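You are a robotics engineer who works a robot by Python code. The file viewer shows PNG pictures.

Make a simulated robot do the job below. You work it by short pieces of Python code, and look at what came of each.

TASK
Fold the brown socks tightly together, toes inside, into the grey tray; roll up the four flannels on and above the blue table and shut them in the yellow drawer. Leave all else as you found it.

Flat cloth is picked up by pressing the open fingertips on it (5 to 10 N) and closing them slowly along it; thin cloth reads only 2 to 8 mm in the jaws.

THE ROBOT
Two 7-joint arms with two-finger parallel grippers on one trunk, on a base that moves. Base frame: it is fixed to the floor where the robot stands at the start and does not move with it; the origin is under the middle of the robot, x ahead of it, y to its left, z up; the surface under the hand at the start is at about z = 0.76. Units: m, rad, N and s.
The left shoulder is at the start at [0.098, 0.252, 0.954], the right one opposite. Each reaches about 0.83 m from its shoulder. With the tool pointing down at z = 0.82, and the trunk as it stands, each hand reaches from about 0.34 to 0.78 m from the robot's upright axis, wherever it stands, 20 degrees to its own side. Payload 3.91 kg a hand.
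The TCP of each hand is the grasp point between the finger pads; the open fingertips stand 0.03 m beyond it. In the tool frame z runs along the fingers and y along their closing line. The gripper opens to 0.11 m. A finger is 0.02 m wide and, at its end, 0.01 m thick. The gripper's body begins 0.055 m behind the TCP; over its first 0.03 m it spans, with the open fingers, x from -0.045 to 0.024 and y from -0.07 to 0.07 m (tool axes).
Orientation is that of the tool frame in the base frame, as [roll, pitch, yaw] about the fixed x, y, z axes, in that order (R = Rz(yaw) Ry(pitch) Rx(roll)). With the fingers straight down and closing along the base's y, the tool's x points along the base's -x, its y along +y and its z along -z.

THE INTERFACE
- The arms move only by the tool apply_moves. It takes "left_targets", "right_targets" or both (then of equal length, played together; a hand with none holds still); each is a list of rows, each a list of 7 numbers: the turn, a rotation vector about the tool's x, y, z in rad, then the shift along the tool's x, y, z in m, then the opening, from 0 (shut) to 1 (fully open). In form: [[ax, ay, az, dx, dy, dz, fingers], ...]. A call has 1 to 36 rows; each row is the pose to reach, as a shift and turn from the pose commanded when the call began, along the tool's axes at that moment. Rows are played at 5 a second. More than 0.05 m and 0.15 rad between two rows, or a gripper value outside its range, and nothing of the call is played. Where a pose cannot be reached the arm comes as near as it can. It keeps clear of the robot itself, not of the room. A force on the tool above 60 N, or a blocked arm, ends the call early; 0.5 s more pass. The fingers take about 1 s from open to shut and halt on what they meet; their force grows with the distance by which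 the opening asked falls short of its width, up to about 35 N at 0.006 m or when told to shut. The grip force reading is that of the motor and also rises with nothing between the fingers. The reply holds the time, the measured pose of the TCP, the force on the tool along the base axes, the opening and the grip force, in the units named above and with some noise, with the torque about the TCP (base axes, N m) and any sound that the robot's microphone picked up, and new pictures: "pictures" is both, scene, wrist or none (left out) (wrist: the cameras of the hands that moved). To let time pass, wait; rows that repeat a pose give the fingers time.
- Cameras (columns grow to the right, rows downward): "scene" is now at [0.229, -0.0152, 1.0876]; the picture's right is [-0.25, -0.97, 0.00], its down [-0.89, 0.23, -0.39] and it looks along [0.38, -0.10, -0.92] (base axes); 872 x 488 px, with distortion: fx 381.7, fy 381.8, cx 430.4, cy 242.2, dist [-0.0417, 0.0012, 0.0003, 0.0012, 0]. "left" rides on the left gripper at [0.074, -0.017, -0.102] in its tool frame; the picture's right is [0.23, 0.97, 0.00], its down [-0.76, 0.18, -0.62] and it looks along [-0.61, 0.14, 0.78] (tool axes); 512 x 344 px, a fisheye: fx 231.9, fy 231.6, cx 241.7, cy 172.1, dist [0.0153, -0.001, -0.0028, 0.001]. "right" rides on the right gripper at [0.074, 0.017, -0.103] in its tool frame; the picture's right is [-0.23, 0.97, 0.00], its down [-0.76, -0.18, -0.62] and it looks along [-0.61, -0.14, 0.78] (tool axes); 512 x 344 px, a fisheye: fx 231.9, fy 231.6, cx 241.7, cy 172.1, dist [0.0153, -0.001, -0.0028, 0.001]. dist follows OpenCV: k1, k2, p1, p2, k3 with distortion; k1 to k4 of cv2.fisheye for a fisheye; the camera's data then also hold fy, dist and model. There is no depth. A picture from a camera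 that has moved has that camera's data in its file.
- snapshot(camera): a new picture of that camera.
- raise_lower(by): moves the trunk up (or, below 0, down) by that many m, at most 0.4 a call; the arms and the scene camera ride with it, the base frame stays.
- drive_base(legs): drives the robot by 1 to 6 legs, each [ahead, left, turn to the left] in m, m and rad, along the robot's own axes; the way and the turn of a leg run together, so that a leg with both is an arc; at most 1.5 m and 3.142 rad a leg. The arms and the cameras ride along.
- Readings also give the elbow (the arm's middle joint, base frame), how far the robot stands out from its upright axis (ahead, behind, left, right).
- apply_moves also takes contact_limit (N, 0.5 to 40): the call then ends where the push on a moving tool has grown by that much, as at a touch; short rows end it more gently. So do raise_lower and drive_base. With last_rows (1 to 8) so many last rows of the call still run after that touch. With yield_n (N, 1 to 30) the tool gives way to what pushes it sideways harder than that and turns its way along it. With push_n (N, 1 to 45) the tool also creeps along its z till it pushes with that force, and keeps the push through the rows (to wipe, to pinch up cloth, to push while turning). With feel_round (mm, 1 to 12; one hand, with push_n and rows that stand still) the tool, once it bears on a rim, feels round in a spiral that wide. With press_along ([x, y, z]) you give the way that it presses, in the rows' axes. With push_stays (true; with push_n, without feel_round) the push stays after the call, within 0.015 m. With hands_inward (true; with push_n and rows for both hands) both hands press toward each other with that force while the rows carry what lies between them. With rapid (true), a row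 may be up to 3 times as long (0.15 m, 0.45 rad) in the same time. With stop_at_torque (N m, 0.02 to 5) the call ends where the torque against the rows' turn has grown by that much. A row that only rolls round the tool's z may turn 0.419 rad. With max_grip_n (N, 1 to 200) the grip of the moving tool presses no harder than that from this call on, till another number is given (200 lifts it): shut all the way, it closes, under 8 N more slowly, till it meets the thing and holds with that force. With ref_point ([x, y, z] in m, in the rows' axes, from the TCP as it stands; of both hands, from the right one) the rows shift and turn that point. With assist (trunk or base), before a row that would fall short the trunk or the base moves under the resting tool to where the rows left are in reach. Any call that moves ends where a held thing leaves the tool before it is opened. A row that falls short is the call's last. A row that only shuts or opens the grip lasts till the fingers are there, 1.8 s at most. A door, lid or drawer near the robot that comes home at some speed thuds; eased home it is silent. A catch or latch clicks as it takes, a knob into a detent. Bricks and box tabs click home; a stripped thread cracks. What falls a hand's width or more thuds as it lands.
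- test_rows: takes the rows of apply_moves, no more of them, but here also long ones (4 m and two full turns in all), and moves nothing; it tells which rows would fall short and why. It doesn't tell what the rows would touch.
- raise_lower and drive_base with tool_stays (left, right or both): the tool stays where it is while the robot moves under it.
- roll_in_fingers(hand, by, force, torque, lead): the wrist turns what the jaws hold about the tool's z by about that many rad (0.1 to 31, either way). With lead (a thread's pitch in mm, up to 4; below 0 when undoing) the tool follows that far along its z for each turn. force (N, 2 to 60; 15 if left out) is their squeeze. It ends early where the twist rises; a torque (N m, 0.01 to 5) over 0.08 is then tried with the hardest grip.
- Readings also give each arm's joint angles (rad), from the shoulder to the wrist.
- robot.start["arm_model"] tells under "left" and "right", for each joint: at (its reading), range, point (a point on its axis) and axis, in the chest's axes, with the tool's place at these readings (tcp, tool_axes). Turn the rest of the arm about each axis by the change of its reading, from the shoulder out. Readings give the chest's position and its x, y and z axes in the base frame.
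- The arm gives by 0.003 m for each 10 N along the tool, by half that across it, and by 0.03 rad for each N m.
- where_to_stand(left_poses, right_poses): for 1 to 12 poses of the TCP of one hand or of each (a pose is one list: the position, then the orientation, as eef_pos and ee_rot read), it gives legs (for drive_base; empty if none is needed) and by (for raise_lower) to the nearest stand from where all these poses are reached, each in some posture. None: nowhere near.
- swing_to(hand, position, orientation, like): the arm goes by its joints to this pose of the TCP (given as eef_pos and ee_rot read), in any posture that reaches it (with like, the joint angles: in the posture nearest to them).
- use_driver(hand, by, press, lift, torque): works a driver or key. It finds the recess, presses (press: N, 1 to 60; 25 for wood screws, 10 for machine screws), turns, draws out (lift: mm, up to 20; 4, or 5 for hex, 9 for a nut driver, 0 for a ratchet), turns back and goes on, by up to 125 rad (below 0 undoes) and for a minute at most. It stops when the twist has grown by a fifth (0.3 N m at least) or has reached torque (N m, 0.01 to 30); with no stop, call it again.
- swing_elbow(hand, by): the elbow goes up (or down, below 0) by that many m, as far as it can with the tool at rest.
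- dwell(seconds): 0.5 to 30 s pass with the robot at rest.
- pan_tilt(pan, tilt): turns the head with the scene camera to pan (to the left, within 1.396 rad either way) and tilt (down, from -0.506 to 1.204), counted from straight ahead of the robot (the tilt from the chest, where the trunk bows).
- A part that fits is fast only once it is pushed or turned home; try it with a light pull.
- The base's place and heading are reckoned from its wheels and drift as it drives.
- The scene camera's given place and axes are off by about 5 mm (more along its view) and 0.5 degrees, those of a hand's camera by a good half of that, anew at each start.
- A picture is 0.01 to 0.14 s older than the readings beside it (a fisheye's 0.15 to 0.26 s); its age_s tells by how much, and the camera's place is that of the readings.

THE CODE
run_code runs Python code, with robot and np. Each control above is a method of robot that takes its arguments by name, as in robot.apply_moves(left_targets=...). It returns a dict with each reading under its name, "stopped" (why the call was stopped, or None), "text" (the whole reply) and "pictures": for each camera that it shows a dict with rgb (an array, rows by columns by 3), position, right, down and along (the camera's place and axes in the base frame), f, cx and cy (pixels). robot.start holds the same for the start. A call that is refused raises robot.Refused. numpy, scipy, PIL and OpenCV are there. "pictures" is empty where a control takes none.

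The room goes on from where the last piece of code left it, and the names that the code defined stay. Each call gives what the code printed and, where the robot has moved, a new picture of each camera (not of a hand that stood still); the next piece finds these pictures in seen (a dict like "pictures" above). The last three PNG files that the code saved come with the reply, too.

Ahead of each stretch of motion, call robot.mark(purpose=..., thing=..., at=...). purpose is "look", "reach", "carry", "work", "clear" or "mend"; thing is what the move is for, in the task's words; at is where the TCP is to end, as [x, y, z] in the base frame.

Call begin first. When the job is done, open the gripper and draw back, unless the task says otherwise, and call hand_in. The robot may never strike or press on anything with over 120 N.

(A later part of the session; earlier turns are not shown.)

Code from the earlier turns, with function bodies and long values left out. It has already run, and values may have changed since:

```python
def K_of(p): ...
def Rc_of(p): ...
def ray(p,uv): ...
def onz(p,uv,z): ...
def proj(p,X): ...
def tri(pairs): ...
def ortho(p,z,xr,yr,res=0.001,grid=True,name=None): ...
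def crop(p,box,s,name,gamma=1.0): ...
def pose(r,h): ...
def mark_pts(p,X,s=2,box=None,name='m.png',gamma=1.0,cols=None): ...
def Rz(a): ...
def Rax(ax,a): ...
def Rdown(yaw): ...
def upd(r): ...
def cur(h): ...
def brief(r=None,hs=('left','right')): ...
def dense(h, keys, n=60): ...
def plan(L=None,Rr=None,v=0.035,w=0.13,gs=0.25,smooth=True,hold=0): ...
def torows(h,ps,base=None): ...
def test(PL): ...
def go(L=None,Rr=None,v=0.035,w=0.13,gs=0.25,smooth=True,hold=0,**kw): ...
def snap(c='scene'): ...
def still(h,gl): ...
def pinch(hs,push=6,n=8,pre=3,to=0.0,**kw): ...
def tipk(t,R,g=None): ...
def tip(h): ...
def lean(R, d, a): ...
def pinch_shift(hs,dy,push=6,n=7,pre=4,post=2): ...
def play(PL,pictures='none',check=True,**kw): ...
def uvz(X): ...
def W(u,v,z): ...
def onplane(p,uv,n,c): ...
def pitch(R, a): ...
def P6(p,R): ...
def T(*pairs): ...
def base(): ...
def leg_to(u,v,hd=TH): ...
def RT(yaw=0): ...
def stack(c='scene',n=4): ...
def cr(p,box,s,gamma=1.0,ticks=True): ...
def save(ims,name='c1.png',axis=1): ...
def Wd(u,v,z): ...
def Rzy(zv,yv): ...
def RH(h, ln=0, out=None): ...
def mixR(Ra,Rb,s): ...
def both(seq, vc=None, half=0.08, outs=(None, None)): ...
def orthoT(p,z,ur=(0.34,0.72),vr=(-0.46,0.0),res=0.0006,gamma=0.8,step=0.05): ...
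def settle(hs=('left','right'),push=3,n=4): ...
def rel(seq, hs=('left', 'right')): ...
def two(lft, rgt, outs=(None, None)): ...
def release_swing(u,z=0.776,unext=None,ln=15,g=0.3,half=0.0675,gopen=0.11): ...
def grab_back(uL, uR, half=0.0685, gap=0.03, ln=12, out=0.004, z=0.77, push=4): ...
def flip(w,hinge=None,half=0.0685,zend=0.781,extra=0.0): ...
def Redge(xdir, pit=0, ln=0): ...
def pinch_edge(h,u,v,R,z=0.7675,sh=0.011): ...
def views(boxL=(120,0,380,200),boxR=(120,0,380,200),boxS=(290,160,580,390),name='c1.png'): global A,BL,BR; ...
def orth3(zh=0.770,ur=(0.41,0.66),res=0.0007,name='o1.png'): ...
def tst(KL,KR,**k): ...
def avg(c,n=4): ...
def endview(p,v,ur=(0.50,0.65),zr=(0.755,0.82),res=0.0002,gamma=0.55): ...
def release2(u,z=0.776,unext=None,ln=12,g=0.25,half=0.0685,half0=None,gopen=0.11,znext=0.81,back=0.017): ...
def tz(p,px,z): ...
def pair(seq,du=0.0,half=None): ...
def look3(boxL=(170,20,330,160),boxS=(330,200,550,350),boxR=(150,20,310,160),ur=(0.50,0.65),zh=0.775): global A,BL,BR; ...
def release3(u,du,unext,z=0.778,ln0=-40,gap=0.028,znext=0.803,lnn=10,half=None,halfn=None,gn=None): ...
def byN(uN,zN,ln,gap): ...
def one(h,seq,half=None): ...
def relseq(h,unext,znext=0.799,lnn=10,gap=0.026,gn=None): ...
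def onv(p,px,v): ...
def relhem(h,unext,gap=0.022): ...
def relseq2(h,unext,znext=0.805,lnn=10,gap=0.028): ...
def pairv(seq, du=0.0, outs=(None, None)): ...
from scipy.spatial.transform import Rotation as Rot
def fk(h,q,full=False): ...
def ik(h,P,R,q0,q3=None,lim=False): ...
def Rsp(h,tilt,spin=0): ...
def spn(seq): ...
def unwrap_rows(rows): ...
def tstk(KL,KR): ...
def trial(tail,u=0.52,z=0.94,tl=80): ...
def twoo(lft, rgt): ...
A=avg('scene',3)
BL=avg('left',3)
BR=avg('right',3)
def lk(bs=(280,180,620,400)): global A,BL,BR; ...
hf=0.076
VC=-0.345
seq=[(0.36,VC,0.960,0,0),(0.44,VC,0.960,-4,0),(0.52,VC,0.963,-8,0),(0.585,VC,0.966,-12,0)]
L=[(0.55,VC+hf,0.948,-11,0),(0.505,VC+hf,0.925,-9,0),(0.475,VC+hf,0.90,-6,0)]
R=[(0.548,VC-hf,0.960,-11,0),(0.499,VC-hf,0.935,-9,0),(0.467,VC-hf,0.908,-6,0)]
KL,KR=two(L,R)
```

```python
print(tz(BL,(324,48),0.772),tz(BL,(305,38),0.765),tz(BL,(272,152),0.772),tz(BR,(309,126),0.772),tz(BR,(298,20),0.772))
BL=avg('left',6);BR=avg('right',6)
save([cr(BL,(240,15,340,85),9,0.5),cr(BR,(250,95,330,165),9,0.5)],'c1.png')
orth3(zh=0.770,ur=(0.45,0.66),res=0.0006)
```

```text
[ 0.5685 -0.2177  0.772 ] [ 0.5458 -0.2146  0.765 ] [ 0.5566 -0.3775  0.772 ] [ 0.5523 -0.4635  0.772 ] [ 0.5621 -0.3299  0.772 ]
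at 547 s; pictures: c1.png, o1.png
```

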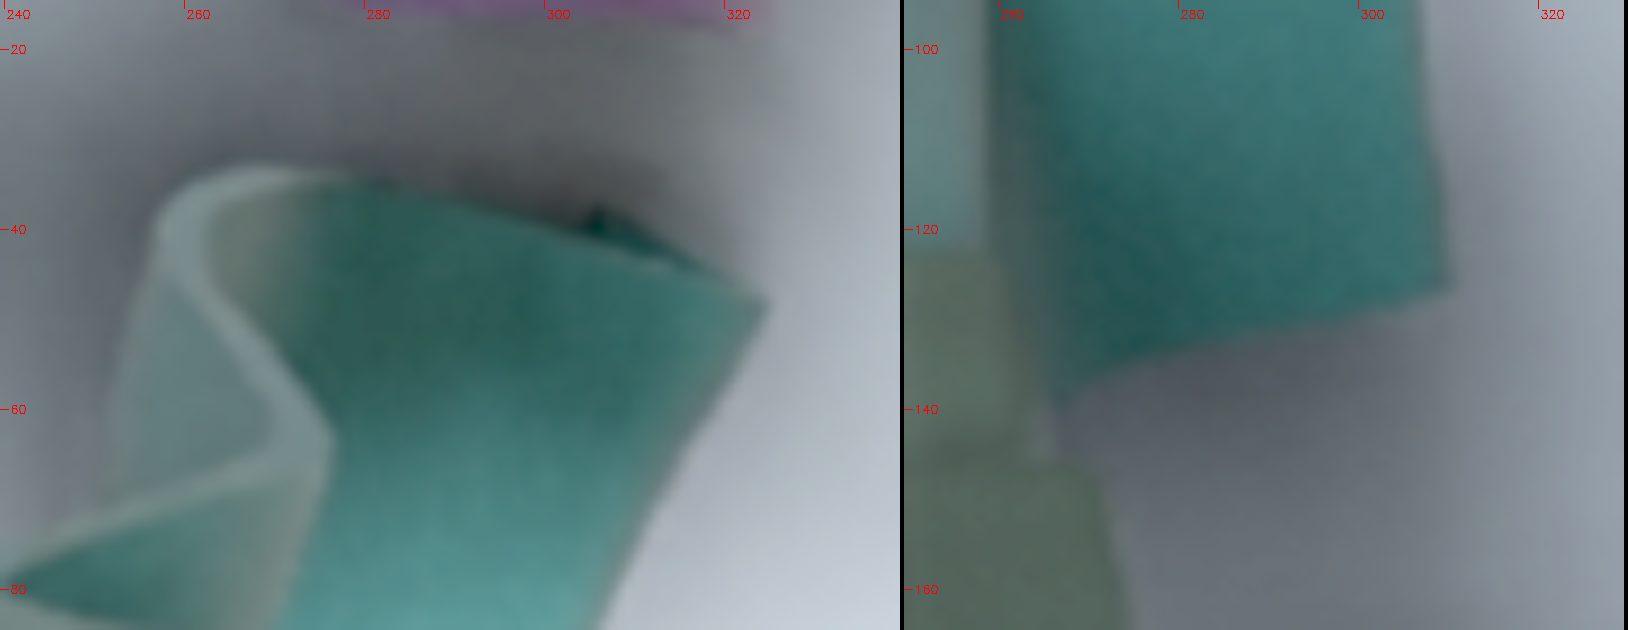

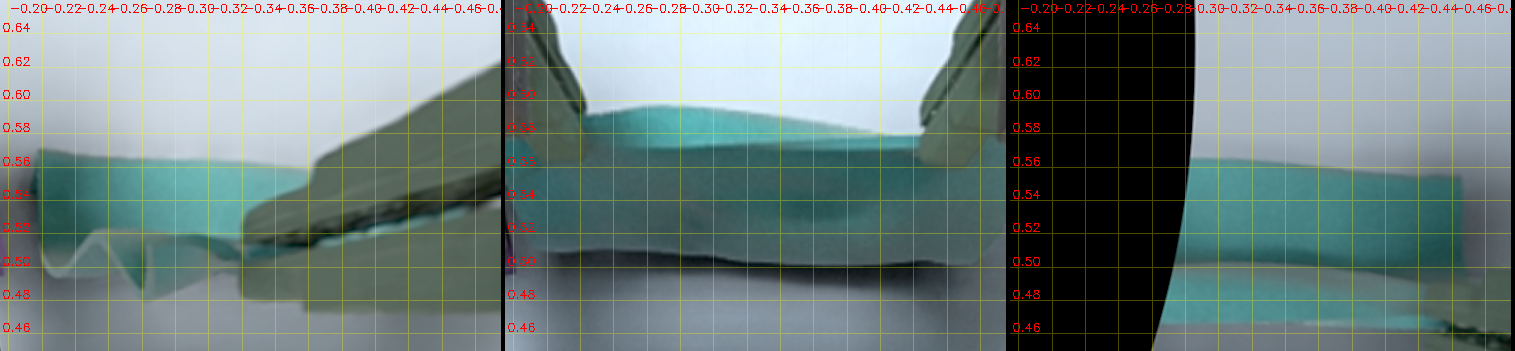

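```python
L=[(0.44,VC+hf,0.857,-4,0),(0.412,VC+hf,0.815,-3,0),(0.396,VC+hf,0.787,-4,0),(0.394,VC+hf,0.785,-4,0.14),(0.398,VC+hf,0.80,-3,0.24),(0.42,VC+hf+0.004,0.826,0,0.27)]
R=[(0.43,VC-hf,0.864,-4,0),(0.40,VC-hf,0.819,-3,0),(0.382,VC-hf,0.788,-4,0),(0.380,VC-hf,0.786,-4,0.14),(0.384,VC-hf,0.80,-3,0.24),(0.41,VC-hf-0.004,0.826,0,0.27)]
KL,KR=two(L,R)
KL+=[tipk(W(0.51,-0.235,0.835),Rsp('left',8,-25),0.275),tipk(W(0.553,-0.226,0.805),Rsp('left',8,0),0.275)]
KR+=[tipk(W(0.50,-0.448,0.835),Rsp('right',10,25),0.275),tipk(W(0.538,-0.455,0.805),Rsp('right',10,0),0.275)]
for K in(KL,KR): print([np.round(np.degrees(Rot.from_matrix(K[i][1].T@K[i+1][1]).magnitude())) for i in range(len(K)-1)])
print(tst(KL,KR))
```

```text
[np.float64(1.0), np.float64(1.0), np.float64(0.0), np.float64(1.0), np.float64(3.0), np.float64(115.0), np.float64(25.0)]
[np.float64(1.0), np.float64(1.0), np.float64(0.0), np.float64(1.0), np.float64(3.0), np.float64(65.0), np.float64(25.0)]
(27, 'every row is in reach')
at 547 s; pictures: scene
```

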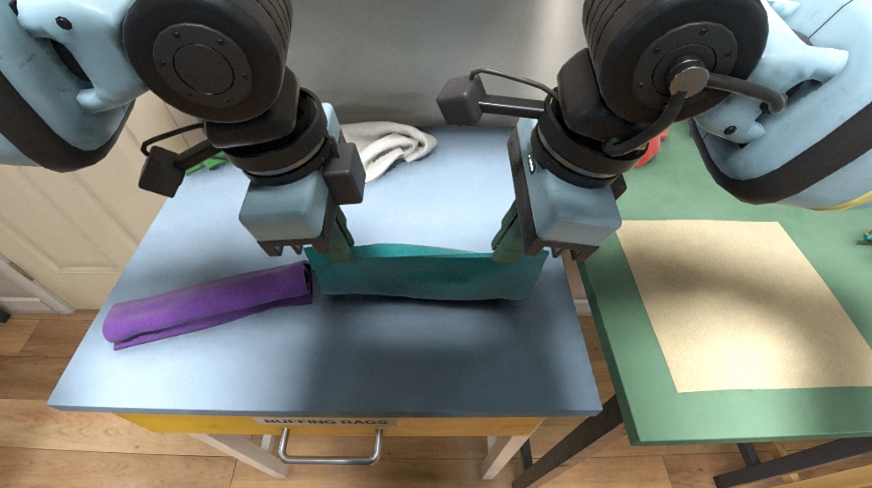

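```python
KL[-2]=tipk(W(0.51,-0.235,0.835),Rsp('left',8,25),0.275)
robot.mark(purpose="work",thing="teal flannel",at=list(W(0.39,VC,0.81)))
go(KL[:5],KR[:5],v=0.016,gs=0.08)
robot.mark(purpose="reach",thing="side edges of the teal flannel",at=list(W(0.545,-0.34,0.83)))
go(KL[5:],KR[5:],v=0.03);brief()
lk((260,160,620,420));orth3(zh=0.770,ur=(0.36,0.62),res=0.0006)
```

```text
t 553.5 stopped None
  left [0.5935, -0.0504, 0.83] [2.999, 0.002, 0.293] F [0.0, 0.0, 0.0] gap 0.0294 gF 0.0 q [2.194, 0.614, -1.707, 1.717, 1.658, -1.328, -2.054]
  right [0.6491, -0.2823, 0.8297] [2.965, -0.002, -2.841] F [0.3, 0.2, 0.1] gap 0.0302 gF 0.2 q [1.943, 0.571, -1.381, 1.758, -1.656, 1.517, -1.983]
  >> left joints allow a turn about the tool's z of: [0.873, -5.061]
  >> right joints allow a turn about the tool's z of: [5.061, -0.873]
at 553 s; pictures: scene, right, left, c1.png, a.png, o1.png
```

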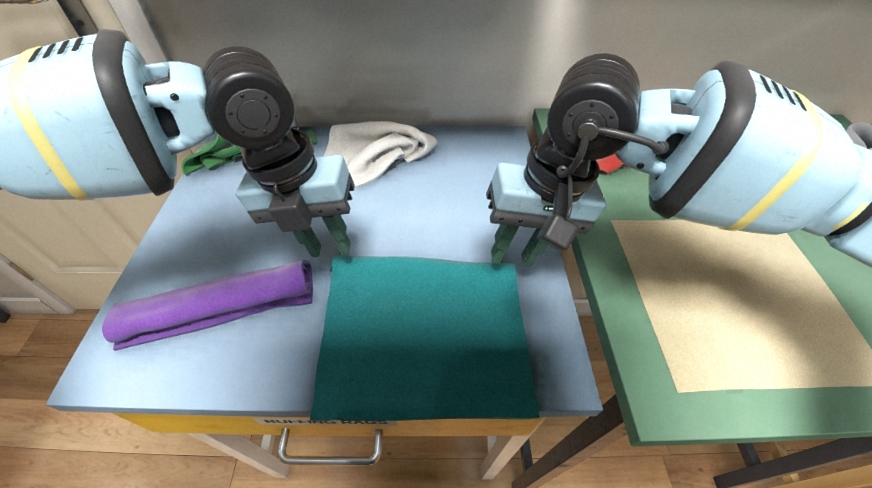

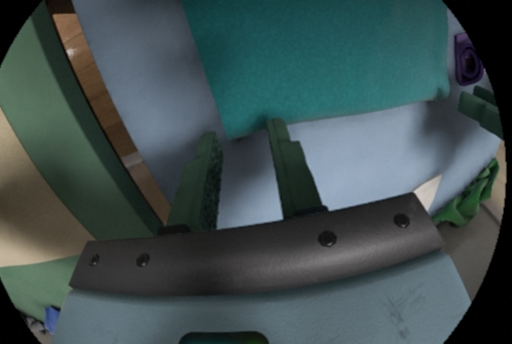

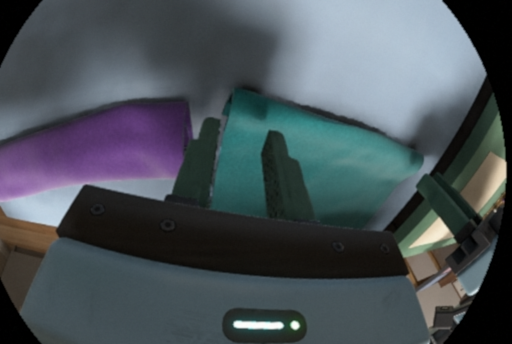

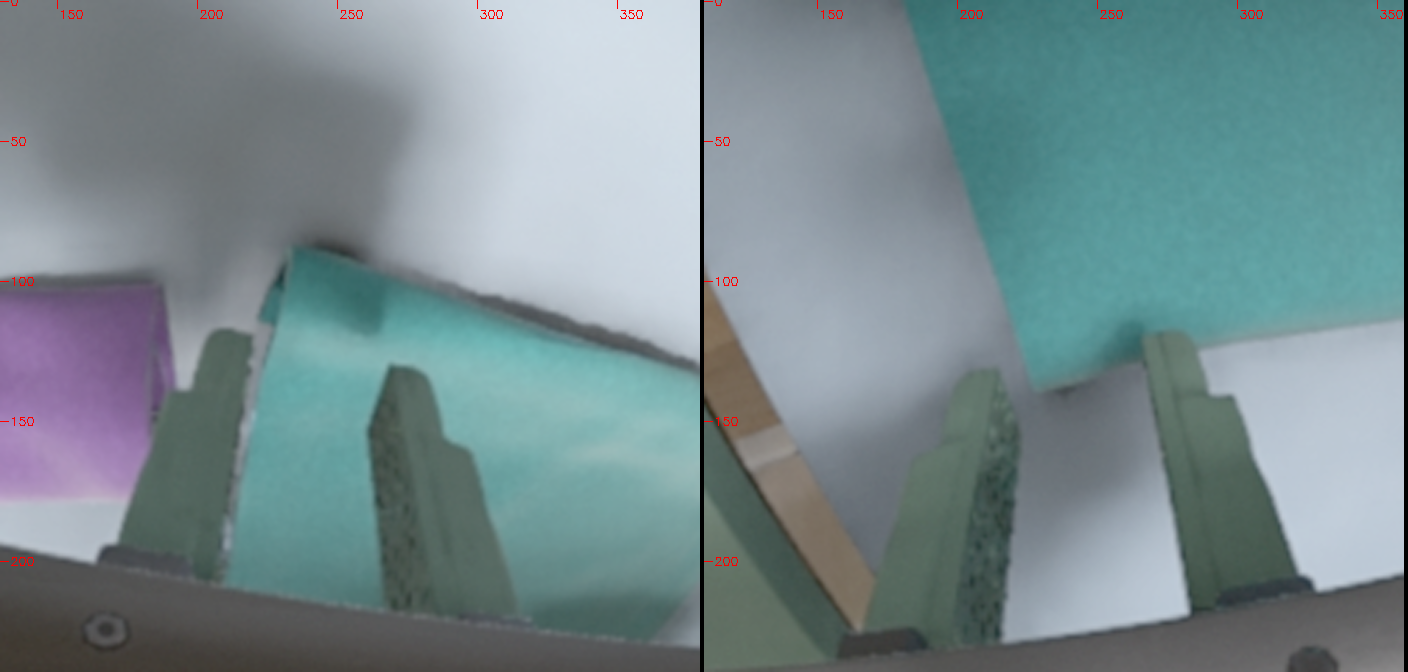

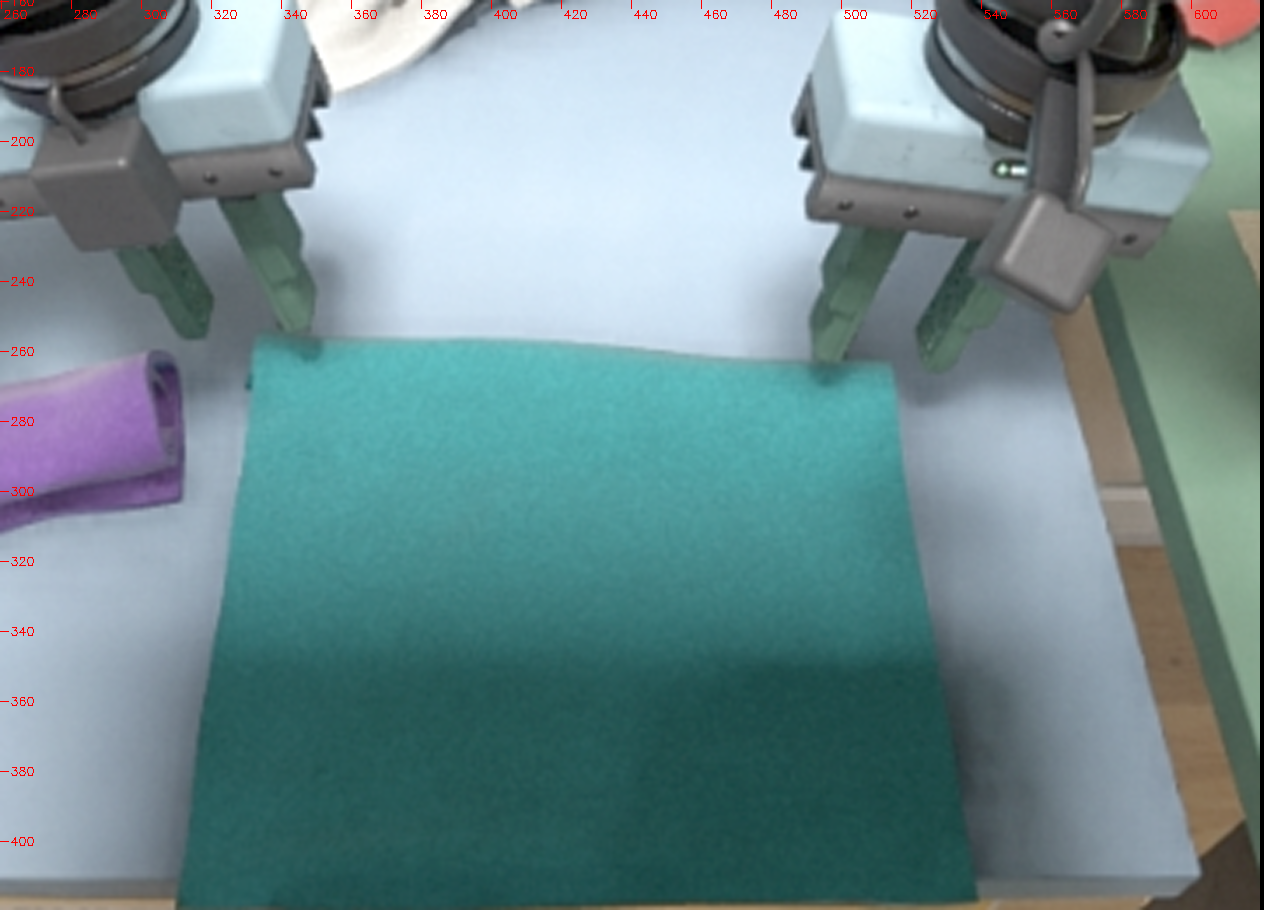

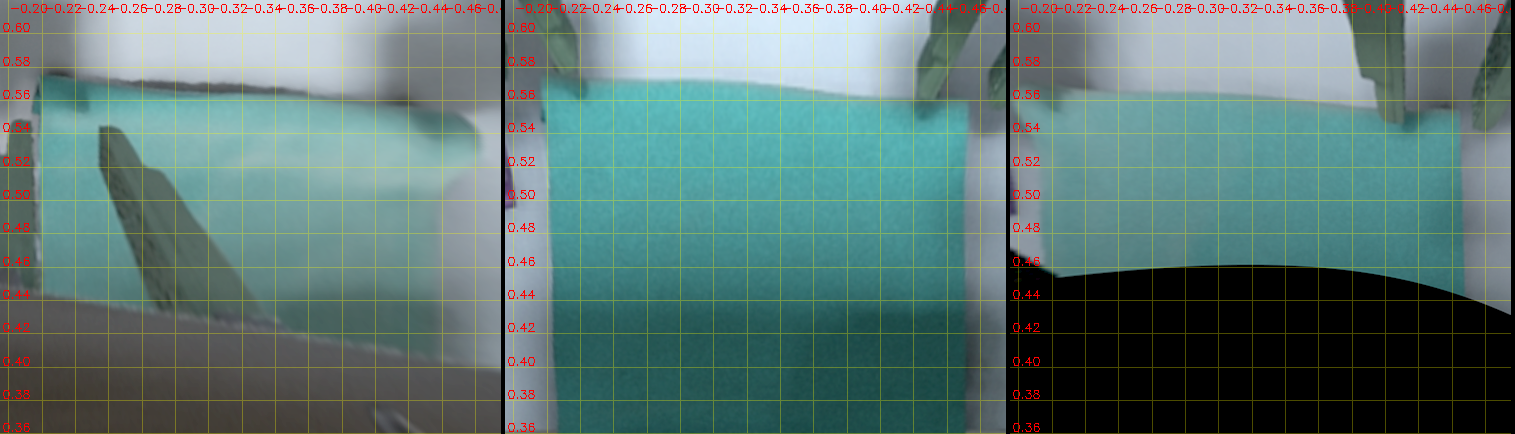

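```python
print(tz(BL,(234,88),0.772),tz(BL,(222,113),0.765),tz(BR,(228,139),0.772))
KL=[tipk(W(0.561,-0.2245,0.785),Rsp('left',8,0),0.275),tipk(W(0.5615,-0.2245,0.768),Rsp('left',8,0),0.275)]
KR=[tipk(W(0.540,-0.455,0.785),Rsp('right',9,0),0.275),tipk(W(0.540,-0.455,0.7685),Rsp('right',9,0),0.275)]
robot.mark(purpose="reach",thing="side edges of the teal flannel",at=list(W(0.55,-0.34,0.793)))
go(KL,KR,v=0.014)
r=pinch_shift(['left','right'],0.010,push=4);brief();print(uvz(tip('left')),uvz(tip('right')))
lk((260,160,620,420))
```

```text
[ 0.575  -0.2183  0.772 ] [ 0.5508 -0.2147  0.765 ] [ 0.5525 -0.4641  0.772 ]
t 557.7 stopped None
  left [0.6045, -0.0563, 0.7931] [3.002, -0.003, 0.305] F [-0.3, 1.0, 4.2] gap 0.0042 gF 22.9 q [2.133, 0.565, -1.74, 1.655, 1.604, -1.269, -2.056]
  right [0.6474, -0.2708, 0.7957] [2.986, 0.005, -2.85] F [0.2, 0.3, 4.8] gap 0.0042 gF 35.3 q [1.895, 0.529, -1.422, 1.721, -1.73, 1.475, -1.969]
  >> left joints allow a turn about the tool's z of: [0.873, -5.061]
  >> right joints allow a turn about the tool's z of: [5.061, -1.047]
[ 0.5617 -0.2342  0.7674] [ 0.5401 -0.4442  0.77  ]
at 558 s; pictures: scene, right, left, c1.png, a.png
```

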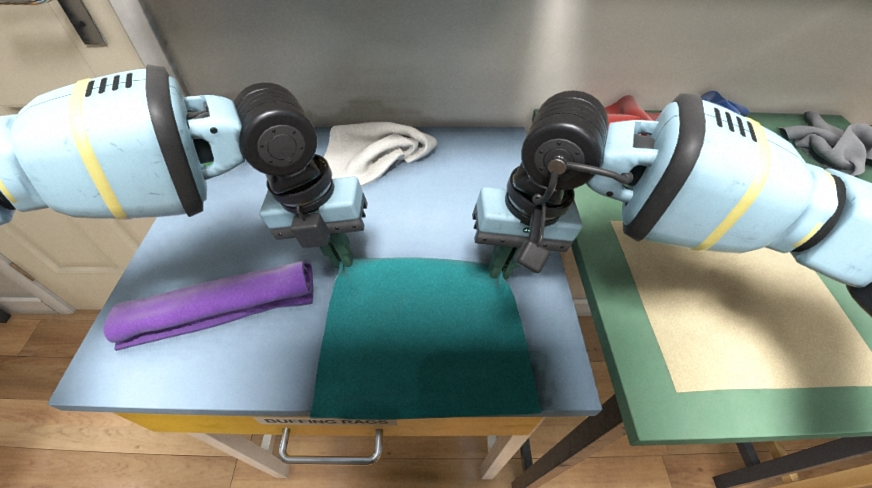

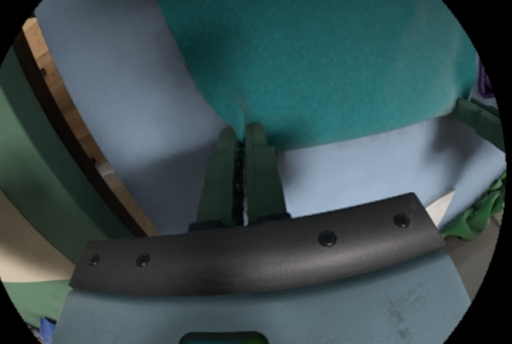

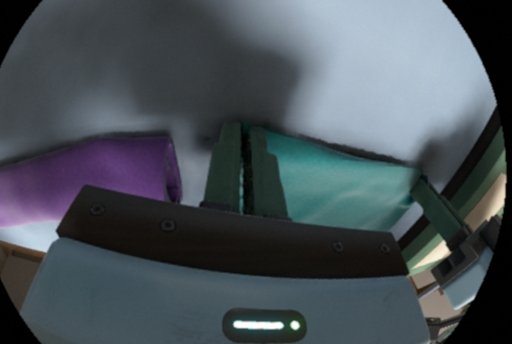

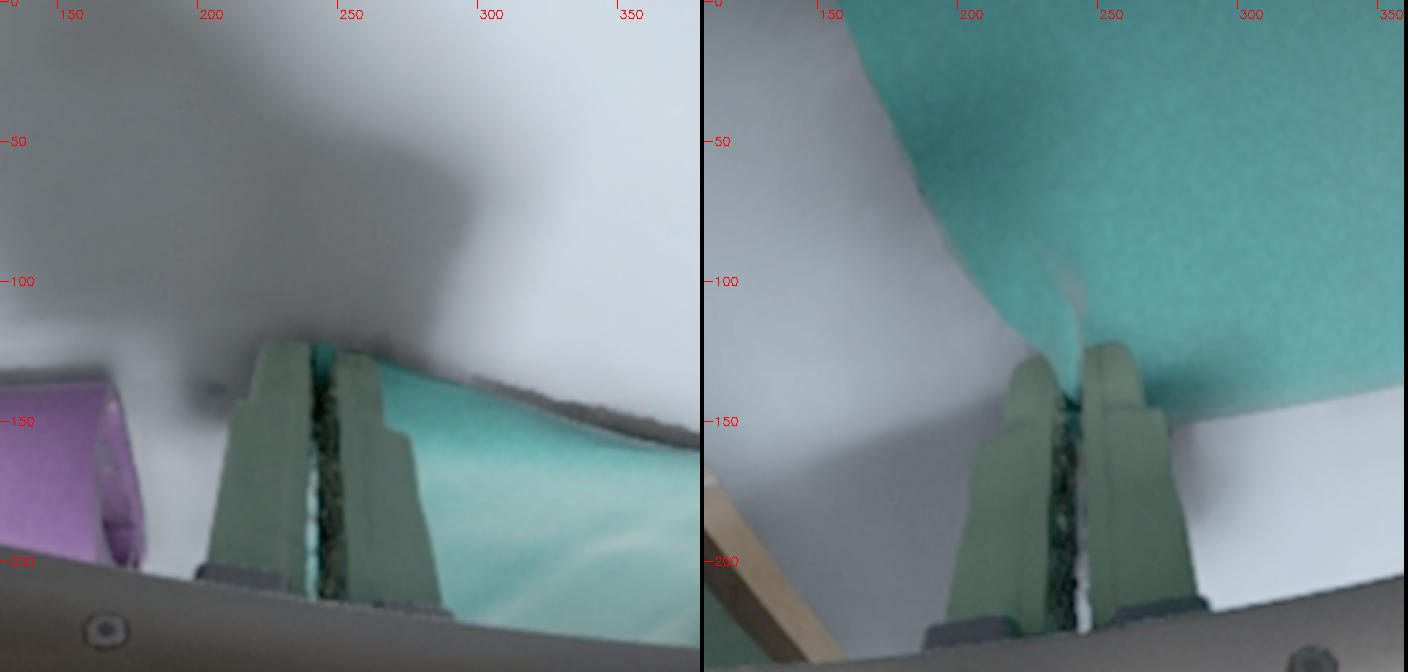

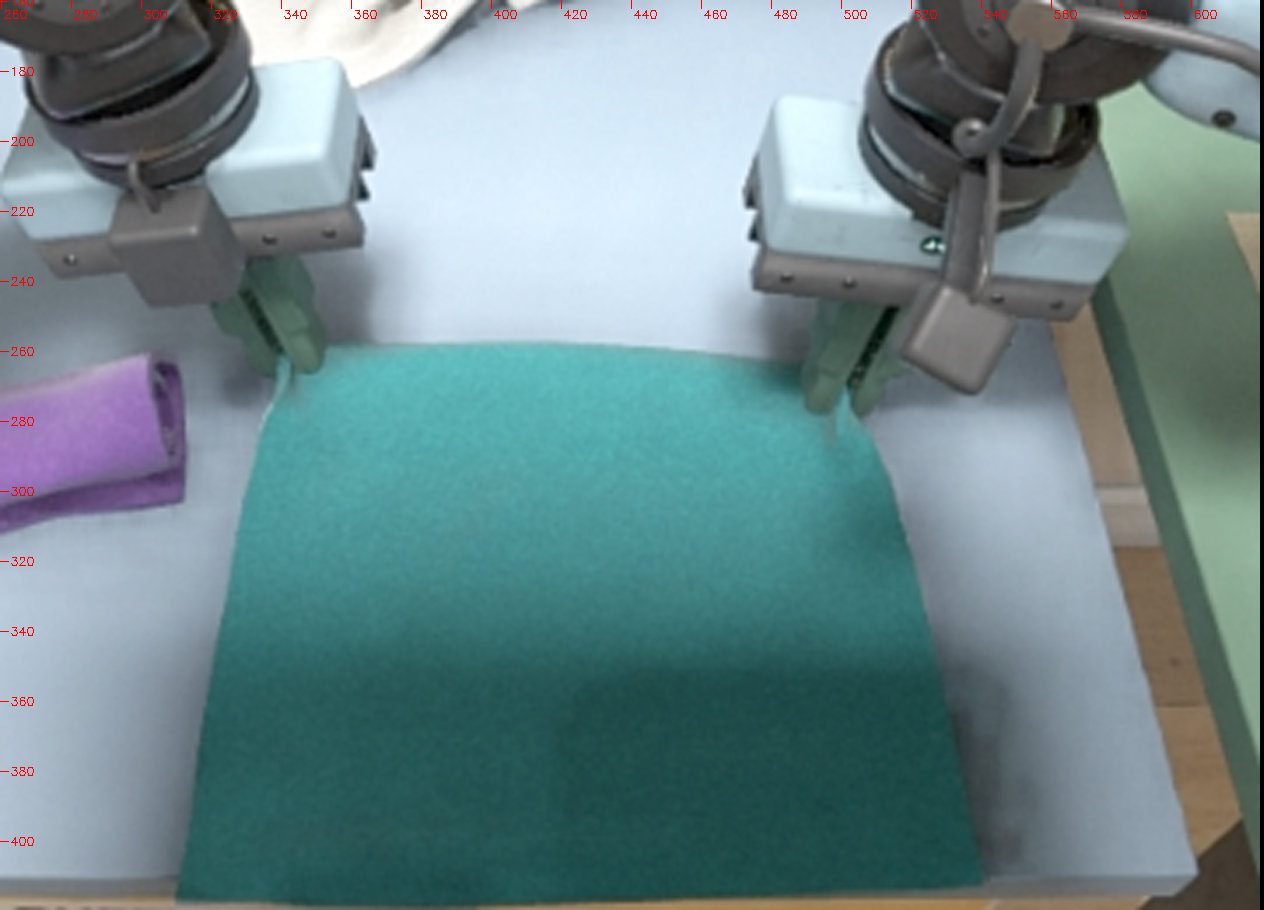

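```python
vc=-0.339;hs_=0.1062
KL,KR=spn([(0.548,vc,0.1055,0.80,18,0,0),(0.545,vc,0.1058,0.84,35,0,0),(0.53,vc,hs_,0.90,60,12,0),(0.52,vc,hs_,0.93,80,45,0),(0.52,vc,hs_,0.93,80,70,0),(0.52,vc,hs_,0.93,80,100,0)])
KL[0]=tipk(W(0.557,vc+0.105,0.80),Rsp('left',18,0),0);KR[0]=tipk(W(0.542,vc-0.105,0.802),Rsp('right',18,0),0)
print(tst(KL,KR))
robot.mark(purpose="work",thing="teal flannel",at=list(W(0.52,vc,0.93)))
go(KL,KR,v=0.025,w=0.13);brief()
lk((240,100,620,400))
```

```text
(21, 'every row is in reach')
t 562.2 stopped None
  left [0.5589, -0.0465, 0.9335] [-2.368, 1.321, 2.651] F [0.4, 0.7, -0.3] gap 0.0042 gF 22.6 q [1.588, 1.011, -1.075, 1.834, 2.562, -0.871, -1.136]
  right [0.6363, -0.2981, 0.9323] [-2.366, -1.319, 1.079] F [-0.9, 0.1, 0.2] gap 0.0034 gF 34.8 q [1.588, 0.942, -1.077, 1.852, -0.66, 0.81, -1.065]
  >> left joints allow a turn about the tool's z of: [2.269, -4.363]
  >> right joints allow a turn about the tool's z of: [5.061, -2.269]
at 562 s; pictures: scene, right, left, c1.png, a.png
```

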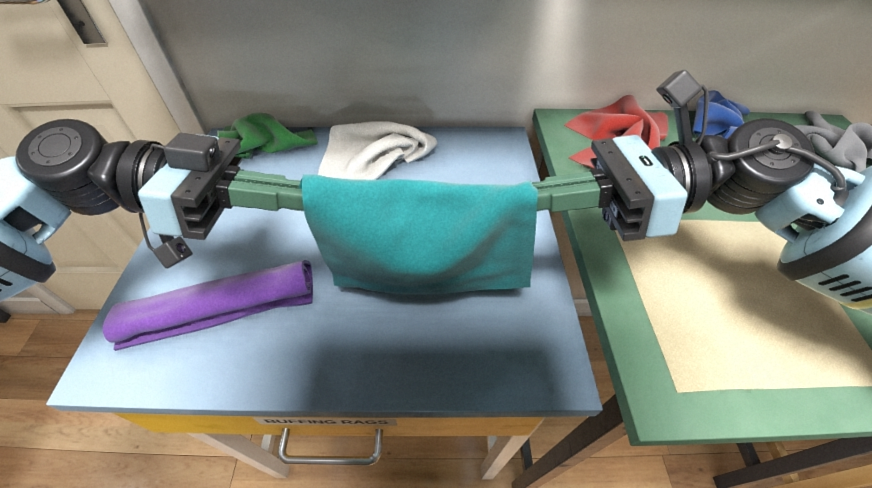

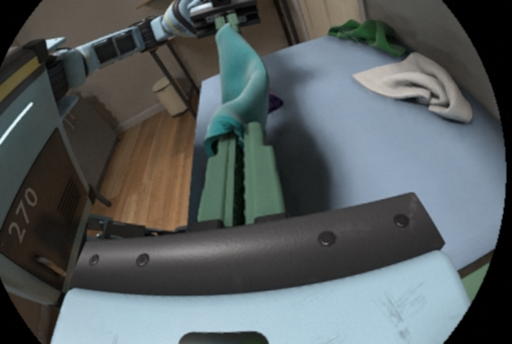

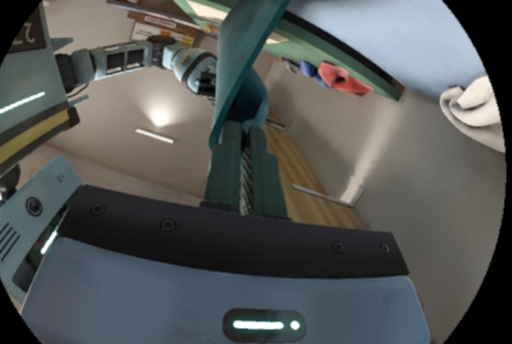

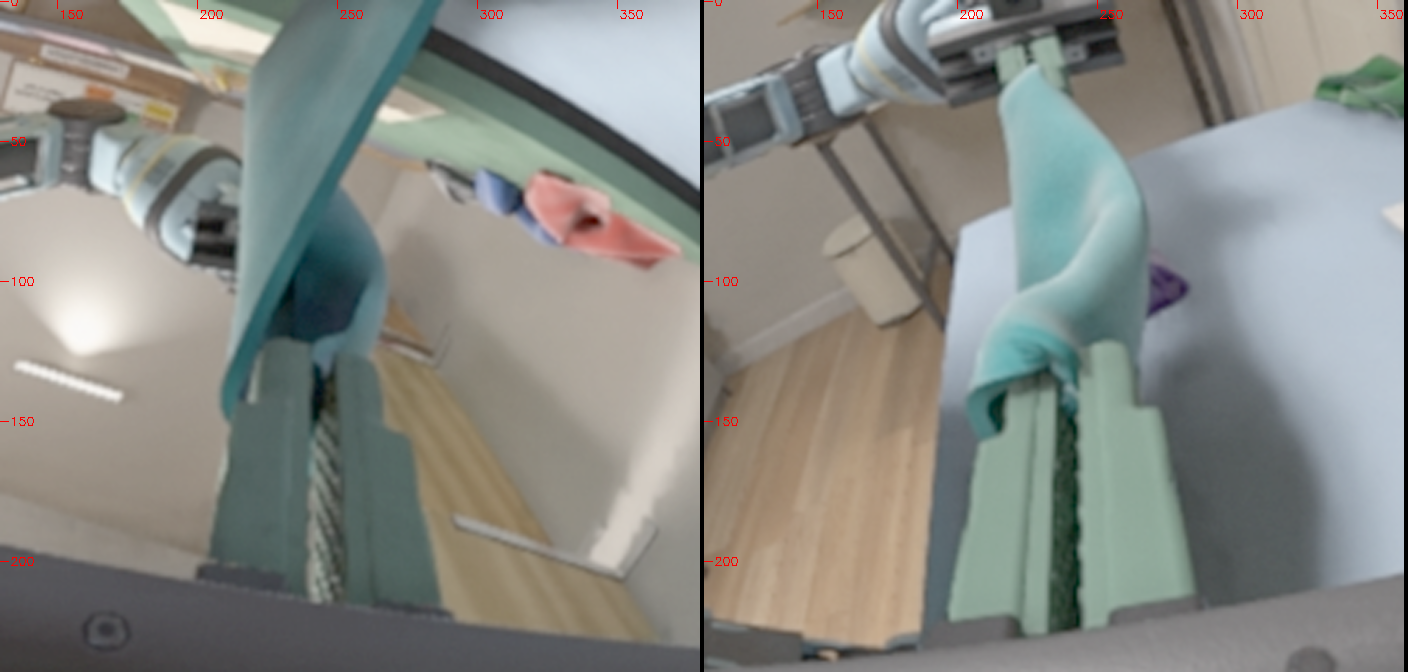

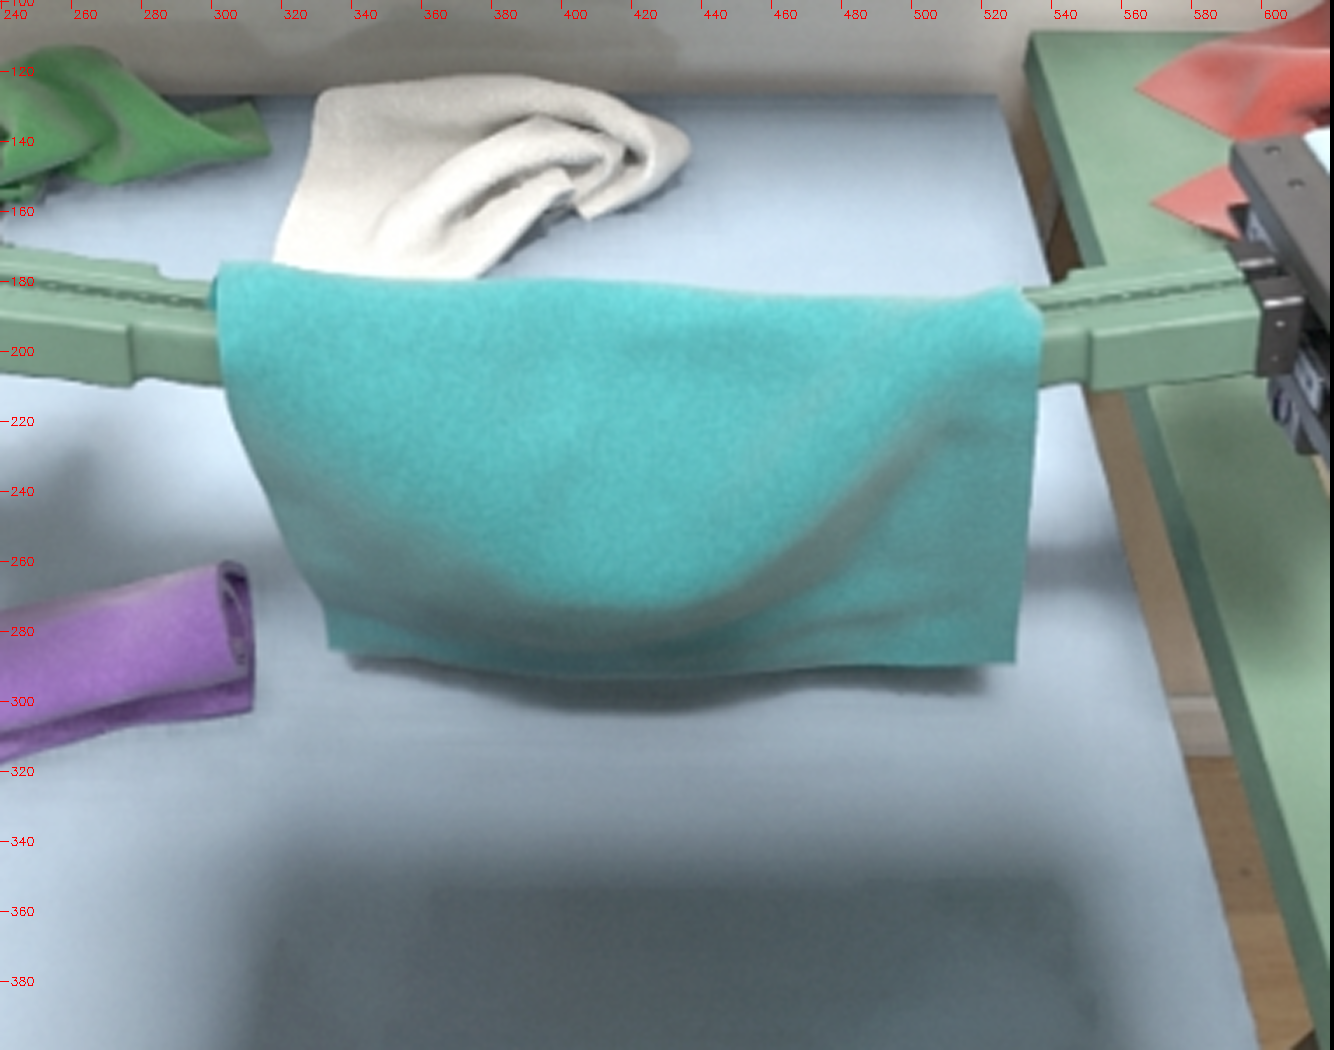

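```python
KL,KR=spn([(0.52,vc,hs_,0.93,80+ (s-100)/40,s,0) for s in (130,160,190,220)])
print(tst(KL,KR))
robot.mark(purpose="work",thing="teal flannel",at=list(W(0.52,vc,0.93)))
go(KL,KR,v=0.025,w=0.14);brief()
lk((240,100,620,400))
```

```text
(18, 'every row is in reach')
t 567.1 stopped None
  left [0.5575, -0.0467, 0.9333] [-1.732, -0.695, -2.742] F [0.4, 0.4, -0.6] gap 0.0042 gF 22.8 q [1.485, 0.988, -0.967, 1.833, 2.559, -0.881, 0.948]
  right [0.6343, -0.2986, 0.9328] [-1.726, 0.689, 0.194] F [-1.0, 0.1, 0.3] gap 0.0031 gF 35.3 q [1.909, 1.0, -1.529, 1.854, -0.216, 0.702, 0.653]
  >> left joints allow a turn about the tool's z of: [4.363, -2.269]
  >> right joints allow a turn about the tool's z of: [3.142, -4.363]
at 567 s; pictures: scene, right, left, c1.png, a.png
```

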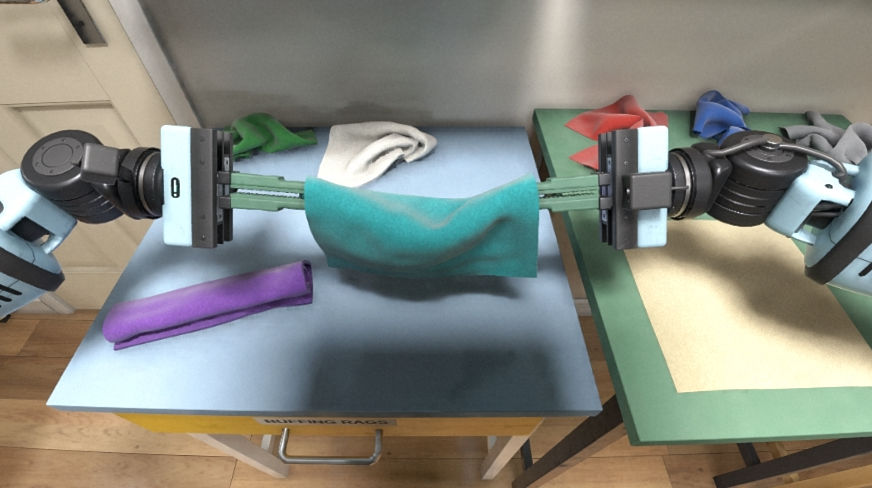

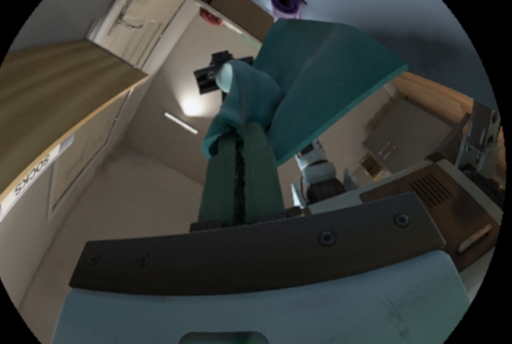

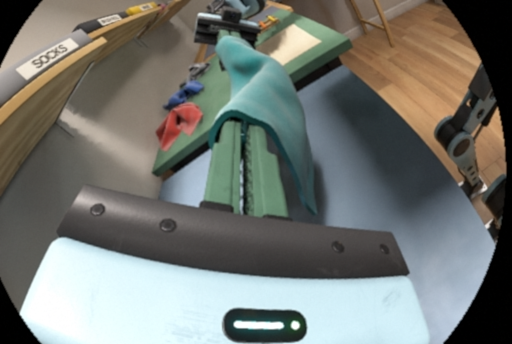

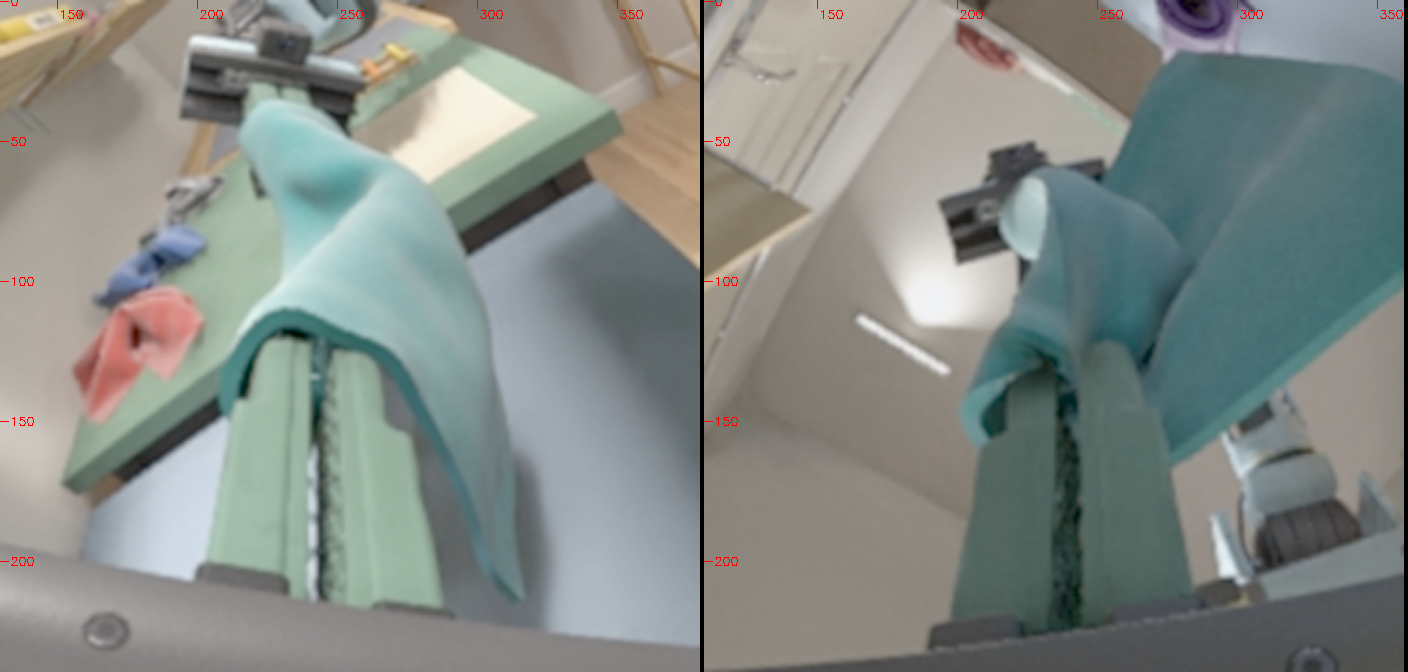

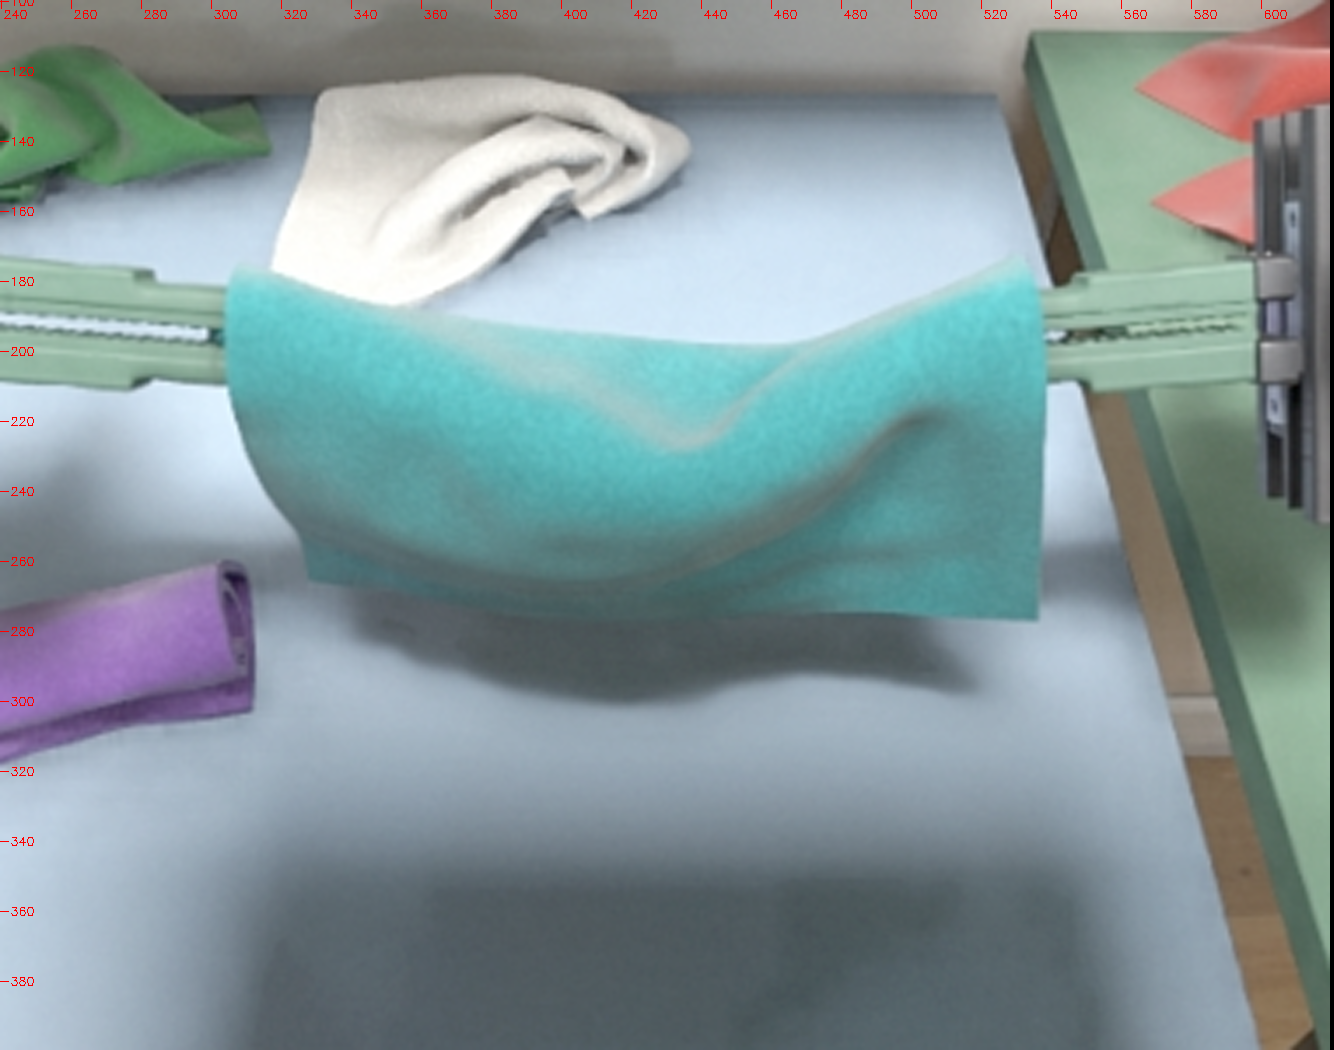

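```python
KL,KR=spn([(0.52,vc,0.1085,0.93,83,240,0),(0.52,vc,0.109,0.93,83,270,0),(0.52,vc,0.109,0.93,83,305,0),(0.52,vc,0.109,0.93,83,340,0)])
print(tst(KL,KR))
robot.mark(purpose="work",thing="teal flannel",at=list(W(0.52,vc,0.93)))
go(KL,KR,v=0.025,w=0.14);brief()
lk((240,100,620,400))
```

```text
(18, 'every row is in reach')
t 570.9 stopped None
  left [0.5572, -0.043, 0.9327] [1.702, -0.349, 0.255] F [0.3, 0.5, -0.3] gap 0.0042 gF 22.9 q [1.592, 1.028, -1.11, 1.831, 2.663, -0.852, 2.955]
  right [0.6364, -0.3009, 0.9336] [1.7, 0.34, -2.796] F [-0.8, -0.5, -0.1] gap 0.0028 gF 34.8 q [2.337, 0.944, -2.082, 1.845, 0.26, 0.728, 2.365]
  >> left joints allow a turn about the tool's z of: [6.283, -0.175]
  >> right joints allow a turn about the tool's z of: [0.873, -6.283]
at 571 s; pictures: scene, right, left, c1.png, a.png
```

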